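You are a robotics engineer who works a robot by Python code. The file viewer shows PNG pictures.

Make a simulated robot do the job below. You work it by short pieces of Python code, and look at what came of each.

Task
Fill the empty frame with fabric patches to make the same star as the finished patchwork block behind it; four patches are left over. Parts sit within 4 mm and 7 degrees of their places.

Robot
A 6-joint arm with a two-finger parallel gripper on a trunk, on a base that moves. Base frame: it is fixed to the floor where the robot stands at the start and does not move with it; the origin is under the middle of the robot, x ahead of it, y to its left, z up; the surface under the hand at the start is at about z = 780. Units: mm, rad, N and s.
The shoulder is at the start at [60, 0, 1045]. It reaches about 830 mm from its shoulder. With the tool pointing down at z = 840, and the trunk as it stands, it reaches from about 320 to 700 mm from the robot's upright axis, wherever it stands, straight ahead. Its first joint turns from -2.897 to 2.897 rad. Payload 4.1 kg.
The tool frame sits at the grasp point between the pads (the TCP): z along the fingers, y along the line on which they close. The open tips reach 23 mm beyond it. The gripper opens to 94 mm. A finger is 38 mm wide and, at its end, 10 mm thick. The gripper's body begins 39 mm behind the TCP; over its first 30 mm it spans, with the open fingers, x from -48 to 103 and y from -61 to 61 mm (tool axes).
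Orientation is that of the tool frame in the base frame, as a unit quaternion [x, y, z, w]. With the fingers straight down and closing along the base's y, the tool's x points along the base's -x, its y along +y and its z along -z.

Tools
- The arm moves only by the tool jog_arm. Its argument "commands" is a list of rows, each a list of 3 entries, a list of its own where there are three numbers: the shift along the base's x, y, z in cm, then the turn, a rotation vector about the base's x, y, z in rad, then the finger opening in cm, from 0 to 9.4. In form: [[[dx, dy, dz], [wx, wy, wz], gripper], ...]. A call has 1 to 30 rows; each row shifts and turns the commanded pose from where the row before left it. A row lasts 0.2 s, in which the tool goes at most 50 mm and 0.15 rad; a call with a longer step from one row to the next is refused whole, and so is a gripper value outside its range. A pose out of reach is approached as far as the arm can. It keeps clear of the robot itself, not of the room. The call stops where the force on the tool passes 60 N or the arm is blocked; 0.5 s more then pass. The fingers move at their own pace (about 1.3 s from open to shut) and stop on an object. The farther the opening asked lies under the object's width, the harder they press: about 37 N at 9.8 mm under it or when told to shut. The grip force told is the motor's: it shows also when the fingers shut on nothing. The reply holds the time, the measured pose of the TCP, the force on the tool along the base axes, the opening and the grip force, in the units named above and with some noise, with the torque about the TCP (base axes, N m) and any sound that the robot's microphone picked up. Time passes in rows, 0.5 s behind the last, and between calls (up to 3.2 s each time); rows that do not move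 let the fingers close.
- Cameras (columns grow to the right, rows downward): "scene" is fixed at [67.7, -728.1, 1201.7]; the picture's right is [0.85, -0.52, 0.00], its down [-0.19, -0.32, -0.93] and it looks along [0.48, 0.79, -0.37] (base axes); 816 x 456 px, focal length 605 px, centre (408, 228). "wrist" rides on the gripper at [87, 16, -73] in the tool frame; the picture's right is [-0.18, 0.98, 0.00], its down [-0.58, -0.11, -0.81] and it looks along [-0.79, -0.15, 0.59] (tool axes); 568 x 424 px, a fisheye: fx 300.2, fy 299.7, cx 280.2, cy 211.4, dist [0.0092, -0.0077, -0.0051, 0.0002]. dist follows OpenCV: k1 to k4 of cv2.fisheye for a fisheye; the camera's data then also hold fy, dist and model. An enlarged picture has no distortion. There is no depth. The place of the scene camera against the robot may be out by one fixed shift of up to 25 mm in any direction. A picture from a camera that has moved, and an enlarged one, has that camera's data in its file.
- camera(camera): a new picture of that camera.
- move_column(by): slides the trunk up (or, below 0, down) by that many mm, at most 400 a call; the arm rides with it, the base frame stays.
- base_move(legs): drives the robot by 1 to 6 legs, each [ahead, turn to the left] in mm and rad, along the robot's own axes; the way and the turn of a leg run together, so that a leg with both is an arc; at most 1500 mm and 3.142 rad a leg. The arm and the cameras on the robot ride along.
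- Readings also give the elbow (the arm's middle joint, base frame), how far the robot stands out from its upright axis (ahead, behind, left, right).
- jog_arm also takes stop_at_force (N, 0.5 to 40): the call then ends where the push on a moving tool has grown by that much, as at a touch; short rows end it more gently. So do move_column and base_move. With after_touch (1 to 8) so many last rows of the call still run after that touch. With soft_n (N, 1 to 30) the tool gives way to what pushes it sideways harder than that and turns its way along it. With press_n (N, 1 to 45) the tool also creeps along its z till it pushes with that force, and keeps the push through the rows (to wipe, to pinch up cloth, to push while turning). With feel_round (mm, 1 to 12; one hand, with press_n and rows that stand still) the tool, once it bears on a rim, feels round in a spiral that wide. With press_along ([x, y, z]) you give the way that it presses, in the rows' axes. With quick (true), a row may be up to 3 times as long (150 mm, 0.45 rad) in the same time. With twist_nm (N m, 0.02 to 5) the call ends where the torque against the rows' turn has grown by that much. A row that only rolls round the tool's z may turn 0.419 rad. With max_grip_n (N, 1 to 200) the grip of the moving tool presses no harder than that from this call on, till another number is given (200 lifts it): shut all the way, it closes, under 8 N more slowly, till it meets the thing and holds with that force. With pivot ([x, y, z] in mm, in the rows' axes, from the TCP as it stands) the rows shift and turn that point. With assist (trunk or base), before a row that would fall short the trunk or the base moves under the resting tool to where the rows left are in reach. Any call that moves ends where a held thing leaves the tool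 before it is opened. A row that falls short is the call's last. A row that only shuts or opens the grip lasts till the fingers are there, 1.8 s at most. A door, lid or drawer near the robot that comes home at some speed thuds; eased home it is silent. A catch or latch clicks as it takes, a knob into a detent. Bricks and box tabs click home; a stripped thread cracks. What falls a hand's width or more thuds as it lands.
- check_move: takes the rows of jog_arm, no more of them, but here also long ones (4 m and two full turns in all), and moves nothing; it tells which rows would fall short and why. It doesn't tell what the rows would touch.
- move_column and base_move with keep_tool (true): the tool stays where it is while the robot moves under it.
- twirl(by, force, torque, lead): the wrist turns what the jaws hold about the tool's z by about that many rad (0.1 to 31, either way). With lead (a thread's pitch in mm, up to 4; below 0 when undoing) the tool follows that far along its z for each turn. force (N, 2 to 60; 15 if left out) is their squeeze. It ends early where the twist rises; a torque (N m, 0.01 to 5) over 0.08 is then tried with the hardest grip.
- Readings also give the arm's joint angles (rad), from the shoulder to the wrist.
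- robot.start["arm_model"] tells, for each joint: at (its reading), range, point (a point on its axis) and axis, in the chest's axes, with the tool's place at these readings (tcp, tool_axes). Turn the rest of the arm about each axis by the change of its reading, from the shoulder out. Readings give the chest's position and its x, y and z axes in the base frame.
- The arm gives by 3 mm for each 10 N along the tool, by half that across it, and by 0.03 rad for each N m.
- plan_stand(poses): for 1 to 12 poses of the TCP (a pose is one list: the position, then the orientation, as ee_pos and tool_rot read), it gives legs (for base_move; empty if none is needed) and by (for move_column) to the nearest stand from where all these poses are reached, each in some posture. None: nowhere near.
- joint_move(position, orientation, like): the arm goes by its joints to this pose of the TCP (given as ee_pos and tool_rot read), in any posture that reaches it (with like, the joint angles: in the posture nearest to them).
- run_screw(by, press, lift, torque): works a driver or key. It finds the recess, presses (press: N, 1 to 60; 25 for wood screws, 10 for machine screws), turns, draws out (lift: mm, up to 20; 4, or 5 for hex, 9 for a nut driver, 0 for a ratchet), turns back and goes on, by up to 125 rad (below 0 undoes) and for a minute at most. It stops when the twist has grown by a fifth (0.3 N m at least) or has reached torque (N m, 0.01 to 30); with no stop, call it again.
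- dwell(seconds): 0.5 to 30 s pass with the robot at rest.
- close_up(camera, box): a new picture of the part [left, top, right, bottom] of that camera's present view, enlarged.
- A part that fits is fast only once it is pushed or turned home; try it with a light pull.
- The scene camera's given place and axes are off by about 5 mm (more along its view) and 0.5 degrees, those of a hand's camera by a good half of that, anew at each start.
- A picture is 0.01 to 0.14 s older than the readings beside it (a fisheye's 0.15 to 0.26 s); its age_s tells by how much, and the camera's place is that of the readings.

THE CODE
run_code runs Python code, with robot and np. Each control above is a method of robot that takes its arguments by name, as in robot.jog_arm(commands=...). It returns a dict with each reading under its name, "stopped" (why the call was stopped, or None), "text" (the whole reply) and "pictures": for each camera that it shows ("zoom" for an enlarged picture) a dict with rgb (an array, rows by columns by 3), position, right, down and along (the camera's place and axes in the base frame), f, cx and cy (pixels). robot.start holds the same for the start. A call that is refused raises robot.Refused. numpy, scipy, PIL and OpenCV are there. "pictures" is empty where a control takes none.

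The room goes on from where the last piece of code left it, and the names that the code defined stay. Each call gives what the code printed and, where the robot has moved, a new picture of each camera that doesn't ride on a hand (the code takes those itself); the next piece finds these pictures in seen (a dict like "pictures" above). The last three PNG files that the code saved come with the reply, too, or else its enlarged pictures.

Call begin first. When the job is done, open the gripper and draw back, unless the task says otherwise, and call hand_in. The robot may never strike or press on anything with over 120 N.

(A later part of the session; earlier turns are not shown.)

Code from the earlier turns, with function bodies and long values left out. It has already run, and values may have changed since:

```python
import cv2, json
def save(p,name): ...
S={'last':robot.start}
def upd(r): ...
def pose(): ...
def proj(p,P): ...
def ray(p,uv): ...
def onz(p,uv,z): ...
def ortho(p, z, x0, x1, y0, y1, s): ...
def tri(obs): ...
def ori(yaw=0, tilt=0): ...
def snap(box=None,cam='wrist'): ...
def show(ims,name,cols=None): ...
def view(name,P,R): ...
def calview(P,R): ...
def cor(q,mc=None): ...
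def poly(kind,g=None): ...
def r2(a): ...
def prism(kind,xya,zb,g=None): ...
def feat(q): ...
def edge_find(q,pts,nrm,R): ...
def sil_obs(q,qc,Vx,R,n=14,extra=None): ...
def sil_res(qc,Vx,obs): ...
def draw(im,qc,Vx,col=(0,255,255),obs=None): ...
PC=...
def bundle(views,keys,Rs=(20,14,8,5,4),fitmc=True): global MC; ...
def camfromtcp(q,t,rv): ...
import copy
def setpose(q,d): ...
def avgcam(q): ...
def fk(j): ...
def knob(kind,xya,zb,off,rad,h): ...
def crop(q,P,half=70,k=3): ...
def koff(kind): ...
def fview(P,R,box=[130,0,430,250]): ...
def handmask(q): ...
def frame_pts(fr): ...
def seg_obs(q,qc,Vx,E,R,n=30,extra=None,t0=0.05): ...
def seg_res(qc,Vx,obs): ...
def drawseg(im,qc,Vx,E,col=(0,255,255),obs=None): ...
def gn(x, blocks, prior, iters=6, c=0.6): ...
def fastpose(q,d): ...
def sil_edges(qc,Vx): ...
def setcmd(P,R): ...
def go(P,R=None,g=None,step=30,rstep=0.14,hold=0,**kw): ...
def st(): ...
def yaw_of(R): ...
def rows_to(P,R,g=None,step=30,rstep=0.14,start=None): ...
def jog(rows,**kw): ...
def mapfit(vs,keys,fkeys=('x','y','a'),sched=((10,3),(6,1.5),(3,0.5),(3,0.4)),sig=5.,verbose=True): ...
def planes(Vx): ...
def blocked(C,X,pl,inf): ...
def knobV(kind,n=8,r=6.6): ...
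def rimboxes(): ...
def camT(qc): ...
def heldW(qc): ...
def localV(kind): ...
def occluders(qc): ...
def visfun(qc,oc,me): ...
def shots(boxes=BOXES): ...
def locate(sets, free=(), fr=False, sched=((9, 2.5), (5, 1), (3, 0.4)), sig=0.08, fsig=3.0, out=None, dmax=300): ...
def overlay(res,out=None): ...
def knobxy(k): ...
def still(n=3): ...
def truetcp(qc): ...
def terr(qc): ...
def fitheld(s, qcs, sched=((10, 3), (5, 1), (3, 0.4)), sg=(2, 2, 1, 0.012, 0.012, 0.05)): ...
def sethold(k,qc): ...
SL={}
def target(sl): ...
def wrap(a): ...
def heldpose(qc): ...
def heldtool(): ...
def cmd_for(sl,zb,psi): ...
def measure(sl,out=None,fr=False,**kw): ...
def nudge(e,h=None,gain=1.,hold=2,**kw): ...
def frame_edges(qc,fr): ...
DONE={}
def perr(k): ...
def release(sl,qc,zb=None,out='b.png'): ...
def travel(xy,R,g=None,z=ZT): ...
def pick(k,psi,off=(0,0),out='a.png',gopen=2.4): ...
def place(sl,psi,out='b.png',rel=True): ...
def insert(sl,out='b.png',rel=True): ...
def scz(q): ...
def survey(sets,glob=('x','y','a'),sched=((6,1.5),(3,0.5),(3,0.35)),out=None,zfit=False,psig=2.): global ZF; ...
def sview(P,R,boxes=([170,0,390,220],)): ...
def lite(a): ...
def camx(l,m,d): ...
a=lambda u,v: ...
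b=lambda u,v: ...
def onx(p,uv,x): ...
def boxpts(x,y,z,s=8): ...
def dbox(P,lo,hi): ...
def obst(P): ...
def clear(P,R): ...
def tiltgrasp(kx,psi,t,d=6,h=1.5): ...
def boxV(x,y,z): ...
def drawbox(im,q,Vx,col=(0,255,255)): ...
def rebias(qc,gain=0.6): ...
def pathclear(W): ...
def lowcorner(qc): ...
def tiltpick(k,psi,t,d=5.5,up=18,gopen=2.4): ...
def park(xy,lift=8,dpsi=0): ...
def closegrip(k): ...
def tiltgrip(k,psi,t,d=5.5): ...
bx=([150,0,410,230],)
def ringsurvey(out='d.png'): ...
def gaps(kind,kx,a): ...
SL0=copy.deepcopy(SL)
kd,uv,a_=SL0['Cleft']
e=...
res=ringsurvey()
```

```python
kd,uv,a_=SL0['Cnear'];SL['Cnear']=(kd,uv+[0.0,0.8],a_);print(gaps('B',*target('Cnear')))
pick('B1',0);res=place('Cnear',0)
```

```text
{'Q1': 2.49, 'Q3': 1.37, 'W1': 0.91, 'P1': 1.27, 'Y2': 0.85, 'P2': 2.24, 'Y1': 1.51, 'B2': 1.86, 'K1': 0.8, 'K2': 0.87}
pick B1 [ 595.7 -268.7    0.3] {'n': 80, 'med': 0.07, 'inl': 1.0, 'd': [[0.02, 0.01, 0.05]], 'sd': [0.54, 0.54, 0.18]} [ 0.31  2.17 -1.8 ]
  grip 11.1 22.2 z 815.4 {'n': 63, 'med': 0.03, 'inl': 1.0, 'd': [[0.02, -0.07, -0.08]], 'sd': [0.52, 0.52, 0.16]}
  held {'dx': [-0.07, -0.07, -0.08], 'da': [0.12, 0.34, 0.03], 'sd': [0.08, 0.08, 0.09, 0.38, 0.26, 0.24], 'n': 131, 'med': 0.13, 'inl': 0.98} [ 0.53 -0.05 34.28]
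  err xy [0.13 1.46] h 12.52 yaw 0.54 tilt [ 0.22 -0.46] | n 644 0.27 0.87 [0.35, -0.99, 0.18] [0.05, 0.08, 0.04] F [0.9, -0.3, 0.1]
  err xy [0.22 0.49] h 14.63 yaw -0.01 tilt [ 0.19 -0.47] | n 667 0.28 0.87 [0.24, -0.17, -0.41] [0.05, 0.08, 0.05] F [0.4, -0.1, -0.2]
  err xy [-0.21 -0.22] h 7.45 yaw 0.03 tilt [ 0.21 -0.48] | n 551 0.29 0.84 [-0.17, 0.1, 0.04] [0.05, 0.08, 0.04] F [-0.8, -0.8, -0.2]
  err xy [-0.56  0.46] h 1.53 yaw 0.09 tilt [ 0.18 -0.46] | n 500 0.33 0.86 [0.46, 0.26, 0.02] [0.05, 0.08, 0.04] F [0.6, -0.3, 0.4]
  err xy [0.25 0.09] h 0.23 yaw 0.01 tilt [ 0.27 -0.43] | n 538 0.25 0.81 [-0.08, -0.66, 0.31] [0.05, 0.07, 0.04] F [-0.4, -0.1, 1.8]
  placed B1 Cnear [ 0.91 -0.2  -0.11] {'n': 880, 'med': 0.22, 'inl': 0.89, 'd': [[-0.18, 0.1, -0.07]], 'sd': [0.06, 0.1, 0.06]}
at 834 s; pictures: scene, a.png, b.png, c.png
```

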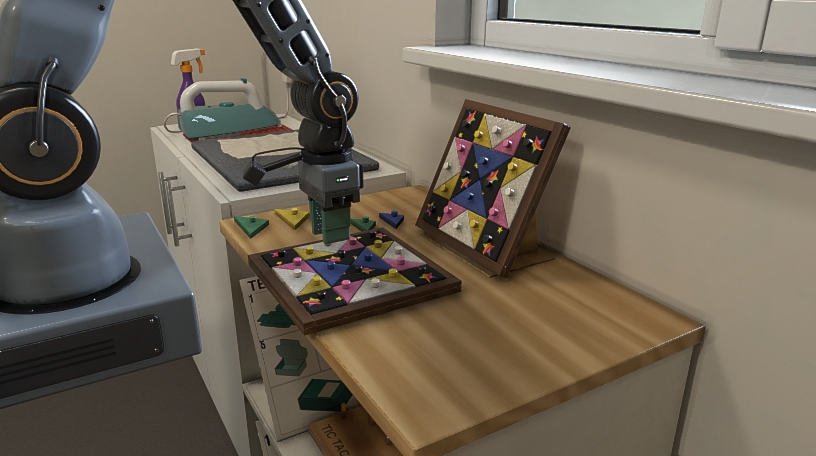

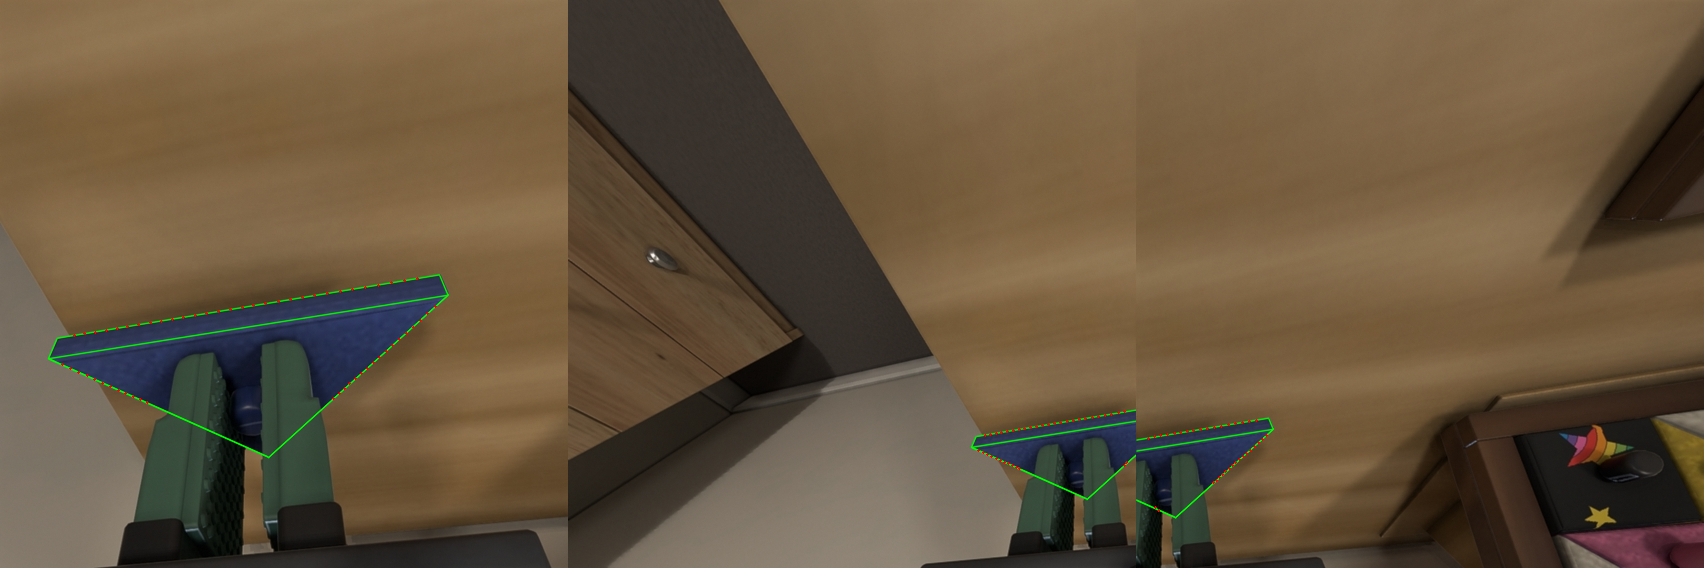

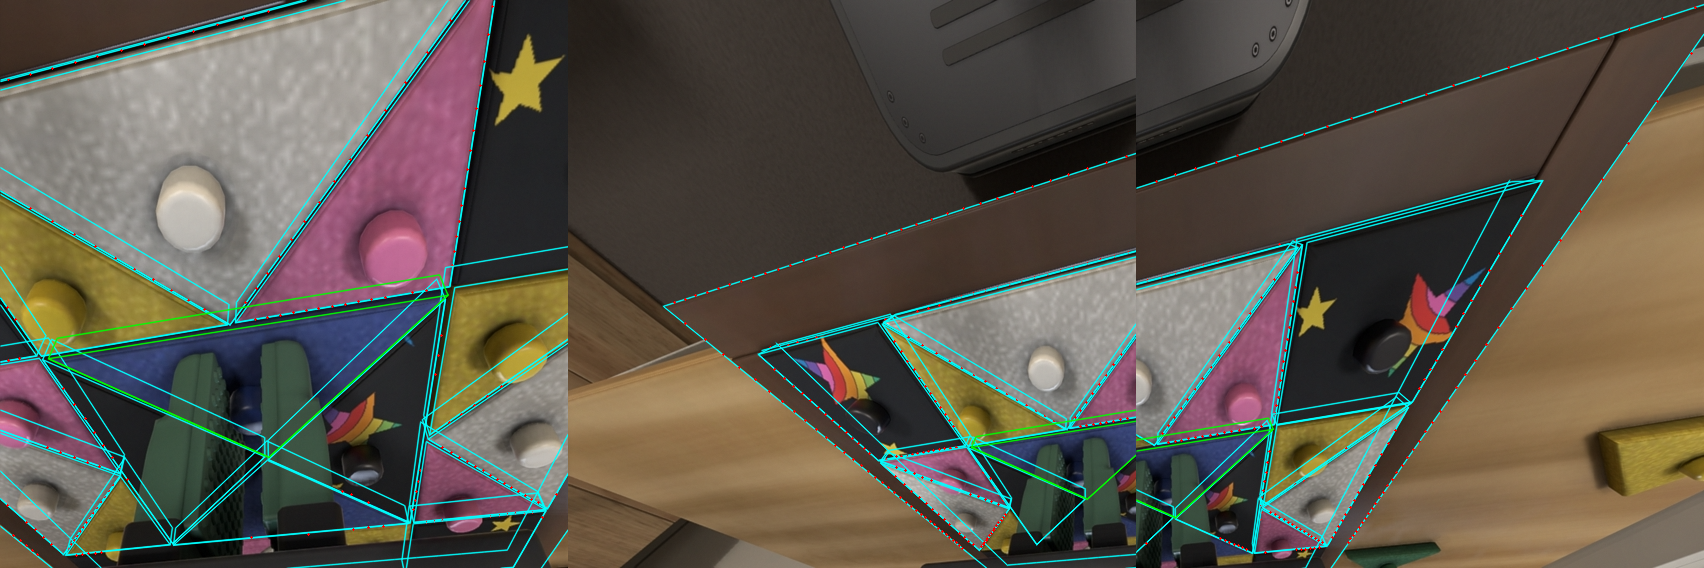

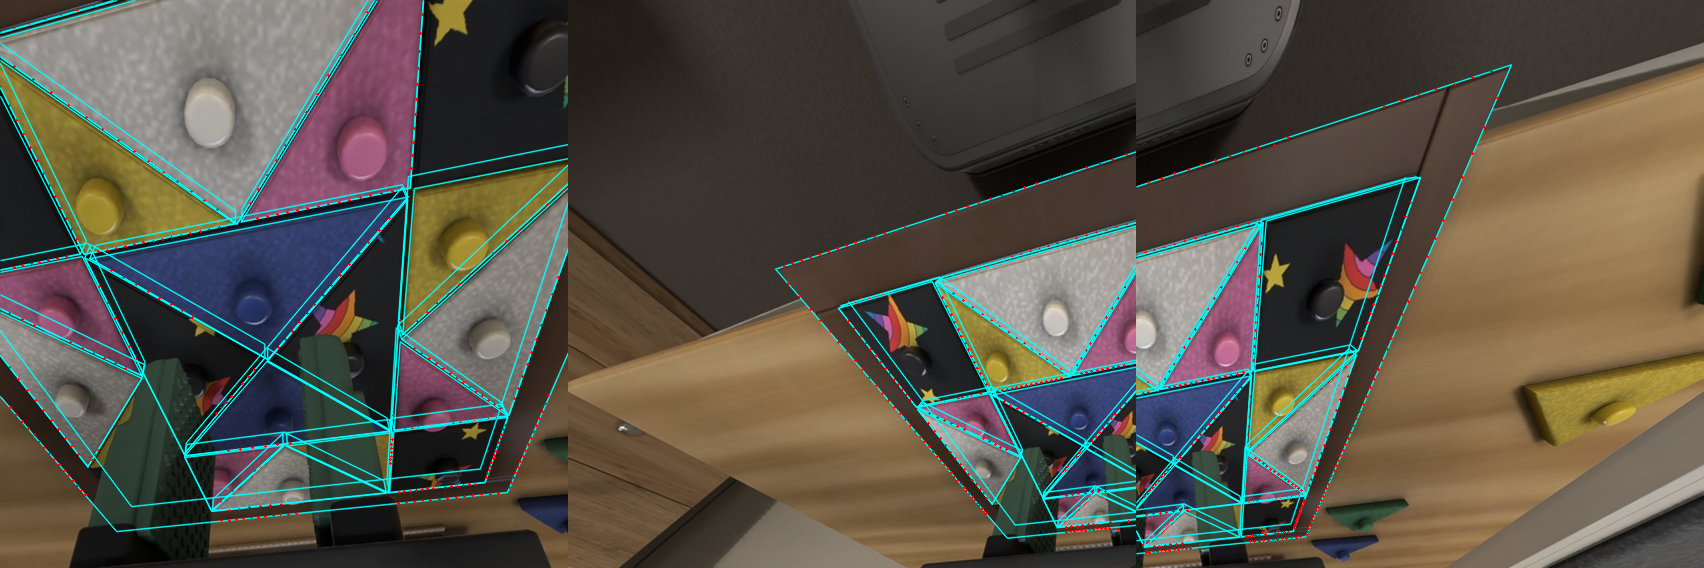

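```python
for nm,th in [('far',0),('left',90),('near',180),('right',-90)]:
    for t_,kind,u,v,a in [('W','B',104-21.54,0,180),('Y','S',67.23,36.77,135),('P','S',67.23,-36.77,-135),('Q','Q',78,-78,0),('C','B',30.46,0,180)]:
        SL[t_+nm]=(kind,r2(th)@[u,v],(a+th+180)%360-180)
res=ringsurvey(None)
E=np.array([perr(k) for k in DONE]);print(len(DONE),'max pos',np.hypot(E[:,0],E[:,1]).max(),'max ang',np.abs(E[:,2]).max())
top=cor(avgcam(sview([410,15,1010],ori(0,0.5),([160,10,400,230],))[0]))
mine=ortho(top,804,300,550,-106,144,2.8)
go([370,30,1100],ori(0),g=9.4,hold=3);st()
mz=scz(snap([405,90,580,285],'scene'))
t=np.radians(24);g_=(np.arange(700)+.5)/2.8-5;UU,YY=np.meshgrid(240-g_,135-g_,indexing='ij')
X=np.stack([608+UU*np.sin(t),YY,795+UU*np.cos(t)],-1).reshape(-1,3);uv=proj(mz,X).astype(np.float32)
mod=cv2.remap(mz['rgb'],uv[:,0].reshape(700,700),uv[:,1].reshape(700,700),cv2.INTER_CUBIC)
show([mod,mine],'a.png')
save(snap([240,215,470,340],'scene'),'b.png')
```

```text
{'x': 424.84, 'y': 19.29, 'a': -0.61, 'hi': 104.38, 'ho': 120.28, 'zr': 799.46, 'zf': 792.22, 'zb': 783.58} ZF 793.12 med 0.14 inl 0.85
[[-0.7, 0.6, 0.4], [-0.7, 0.3, -0.0], [0.8, -0.3, 0.2], [0.3, -0.6, -0.3]]
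{'Q1:Qright': [-0.47, -0.32, 0.17], 'Q3:Qnear': [-0.53, 0.59, 0.0], 'W1:Wnear': [-0.16, -0.1, -0.07], 'P1:Pnear': [-0.73, 0.39, 0.15], 'Y2:Ynear': [-0.42, 0.03, 0.19], 'W2:Wright': [-0.02, -0.57, 0.06], 'P2:Pright': [-0.57, -0.13, -0.13], 'Q2:Qfar': [0.06, -0.41, 0.13], 'Y3:Yright': [-0.35, -0.39, 0.59], 'W3:Wfar': [0.47, -0.09, 0.02], 'P3:Pfar': [1.33, 0.1, 0.07], 'Q4:Qleft': [0.36, 0.38, 0.25], 'W4:Wleft': [0.08, 0.46, 0.01], 'Y4:Yfar': [1.12, 0.41, 0.3], 'P4:Pleft': [0.16, 0.42, 0.2], 'Y1:Yleft': [-0.51, 0.73, -0.52], 'B2:Cfar': [0.37, -0.03, -0.27], 'K1:Cright': [-0.7, -0.17, 0.68], 'K2:Cleft': [1.01, 0.09, -0.11], 'B1:Cnear': [0.41, 0.58, -0.28]}
20 max pos 1.3337541002748596 max ang 0.68
t 851.3 cmd [ 370.   30. 1100.] err [-0.9  3.2 -2.8] [ 0.11 -0.23  0.46] w 93.2 0.1 F [-1.0, 0.7, 0.1] j [-0.106, -0.169, 0.0, 2.1, 0.003, 1.208, 0.098] chest 1044.1
at 851 s; pictures: scene, a.png, b.png
```

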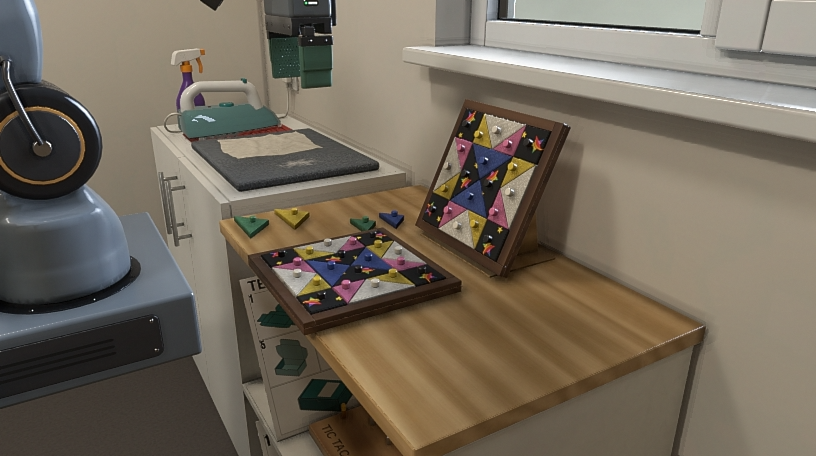

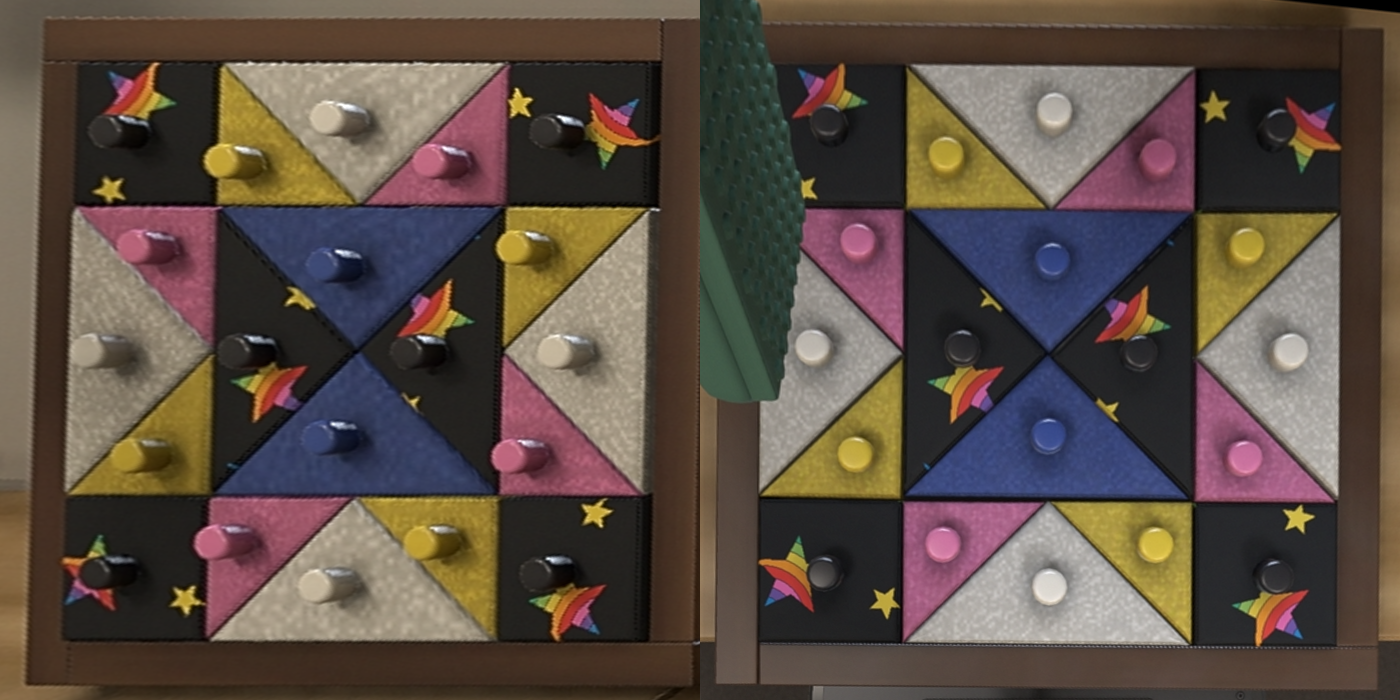

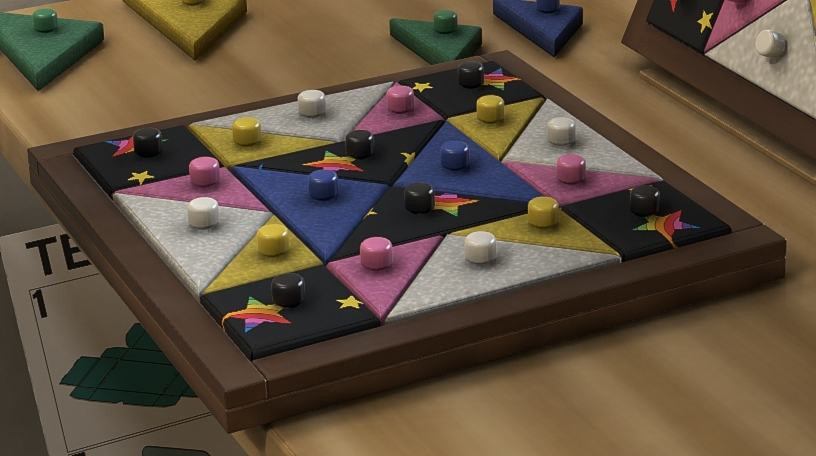

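Request:
hand_in()

```text
Handed in.
```

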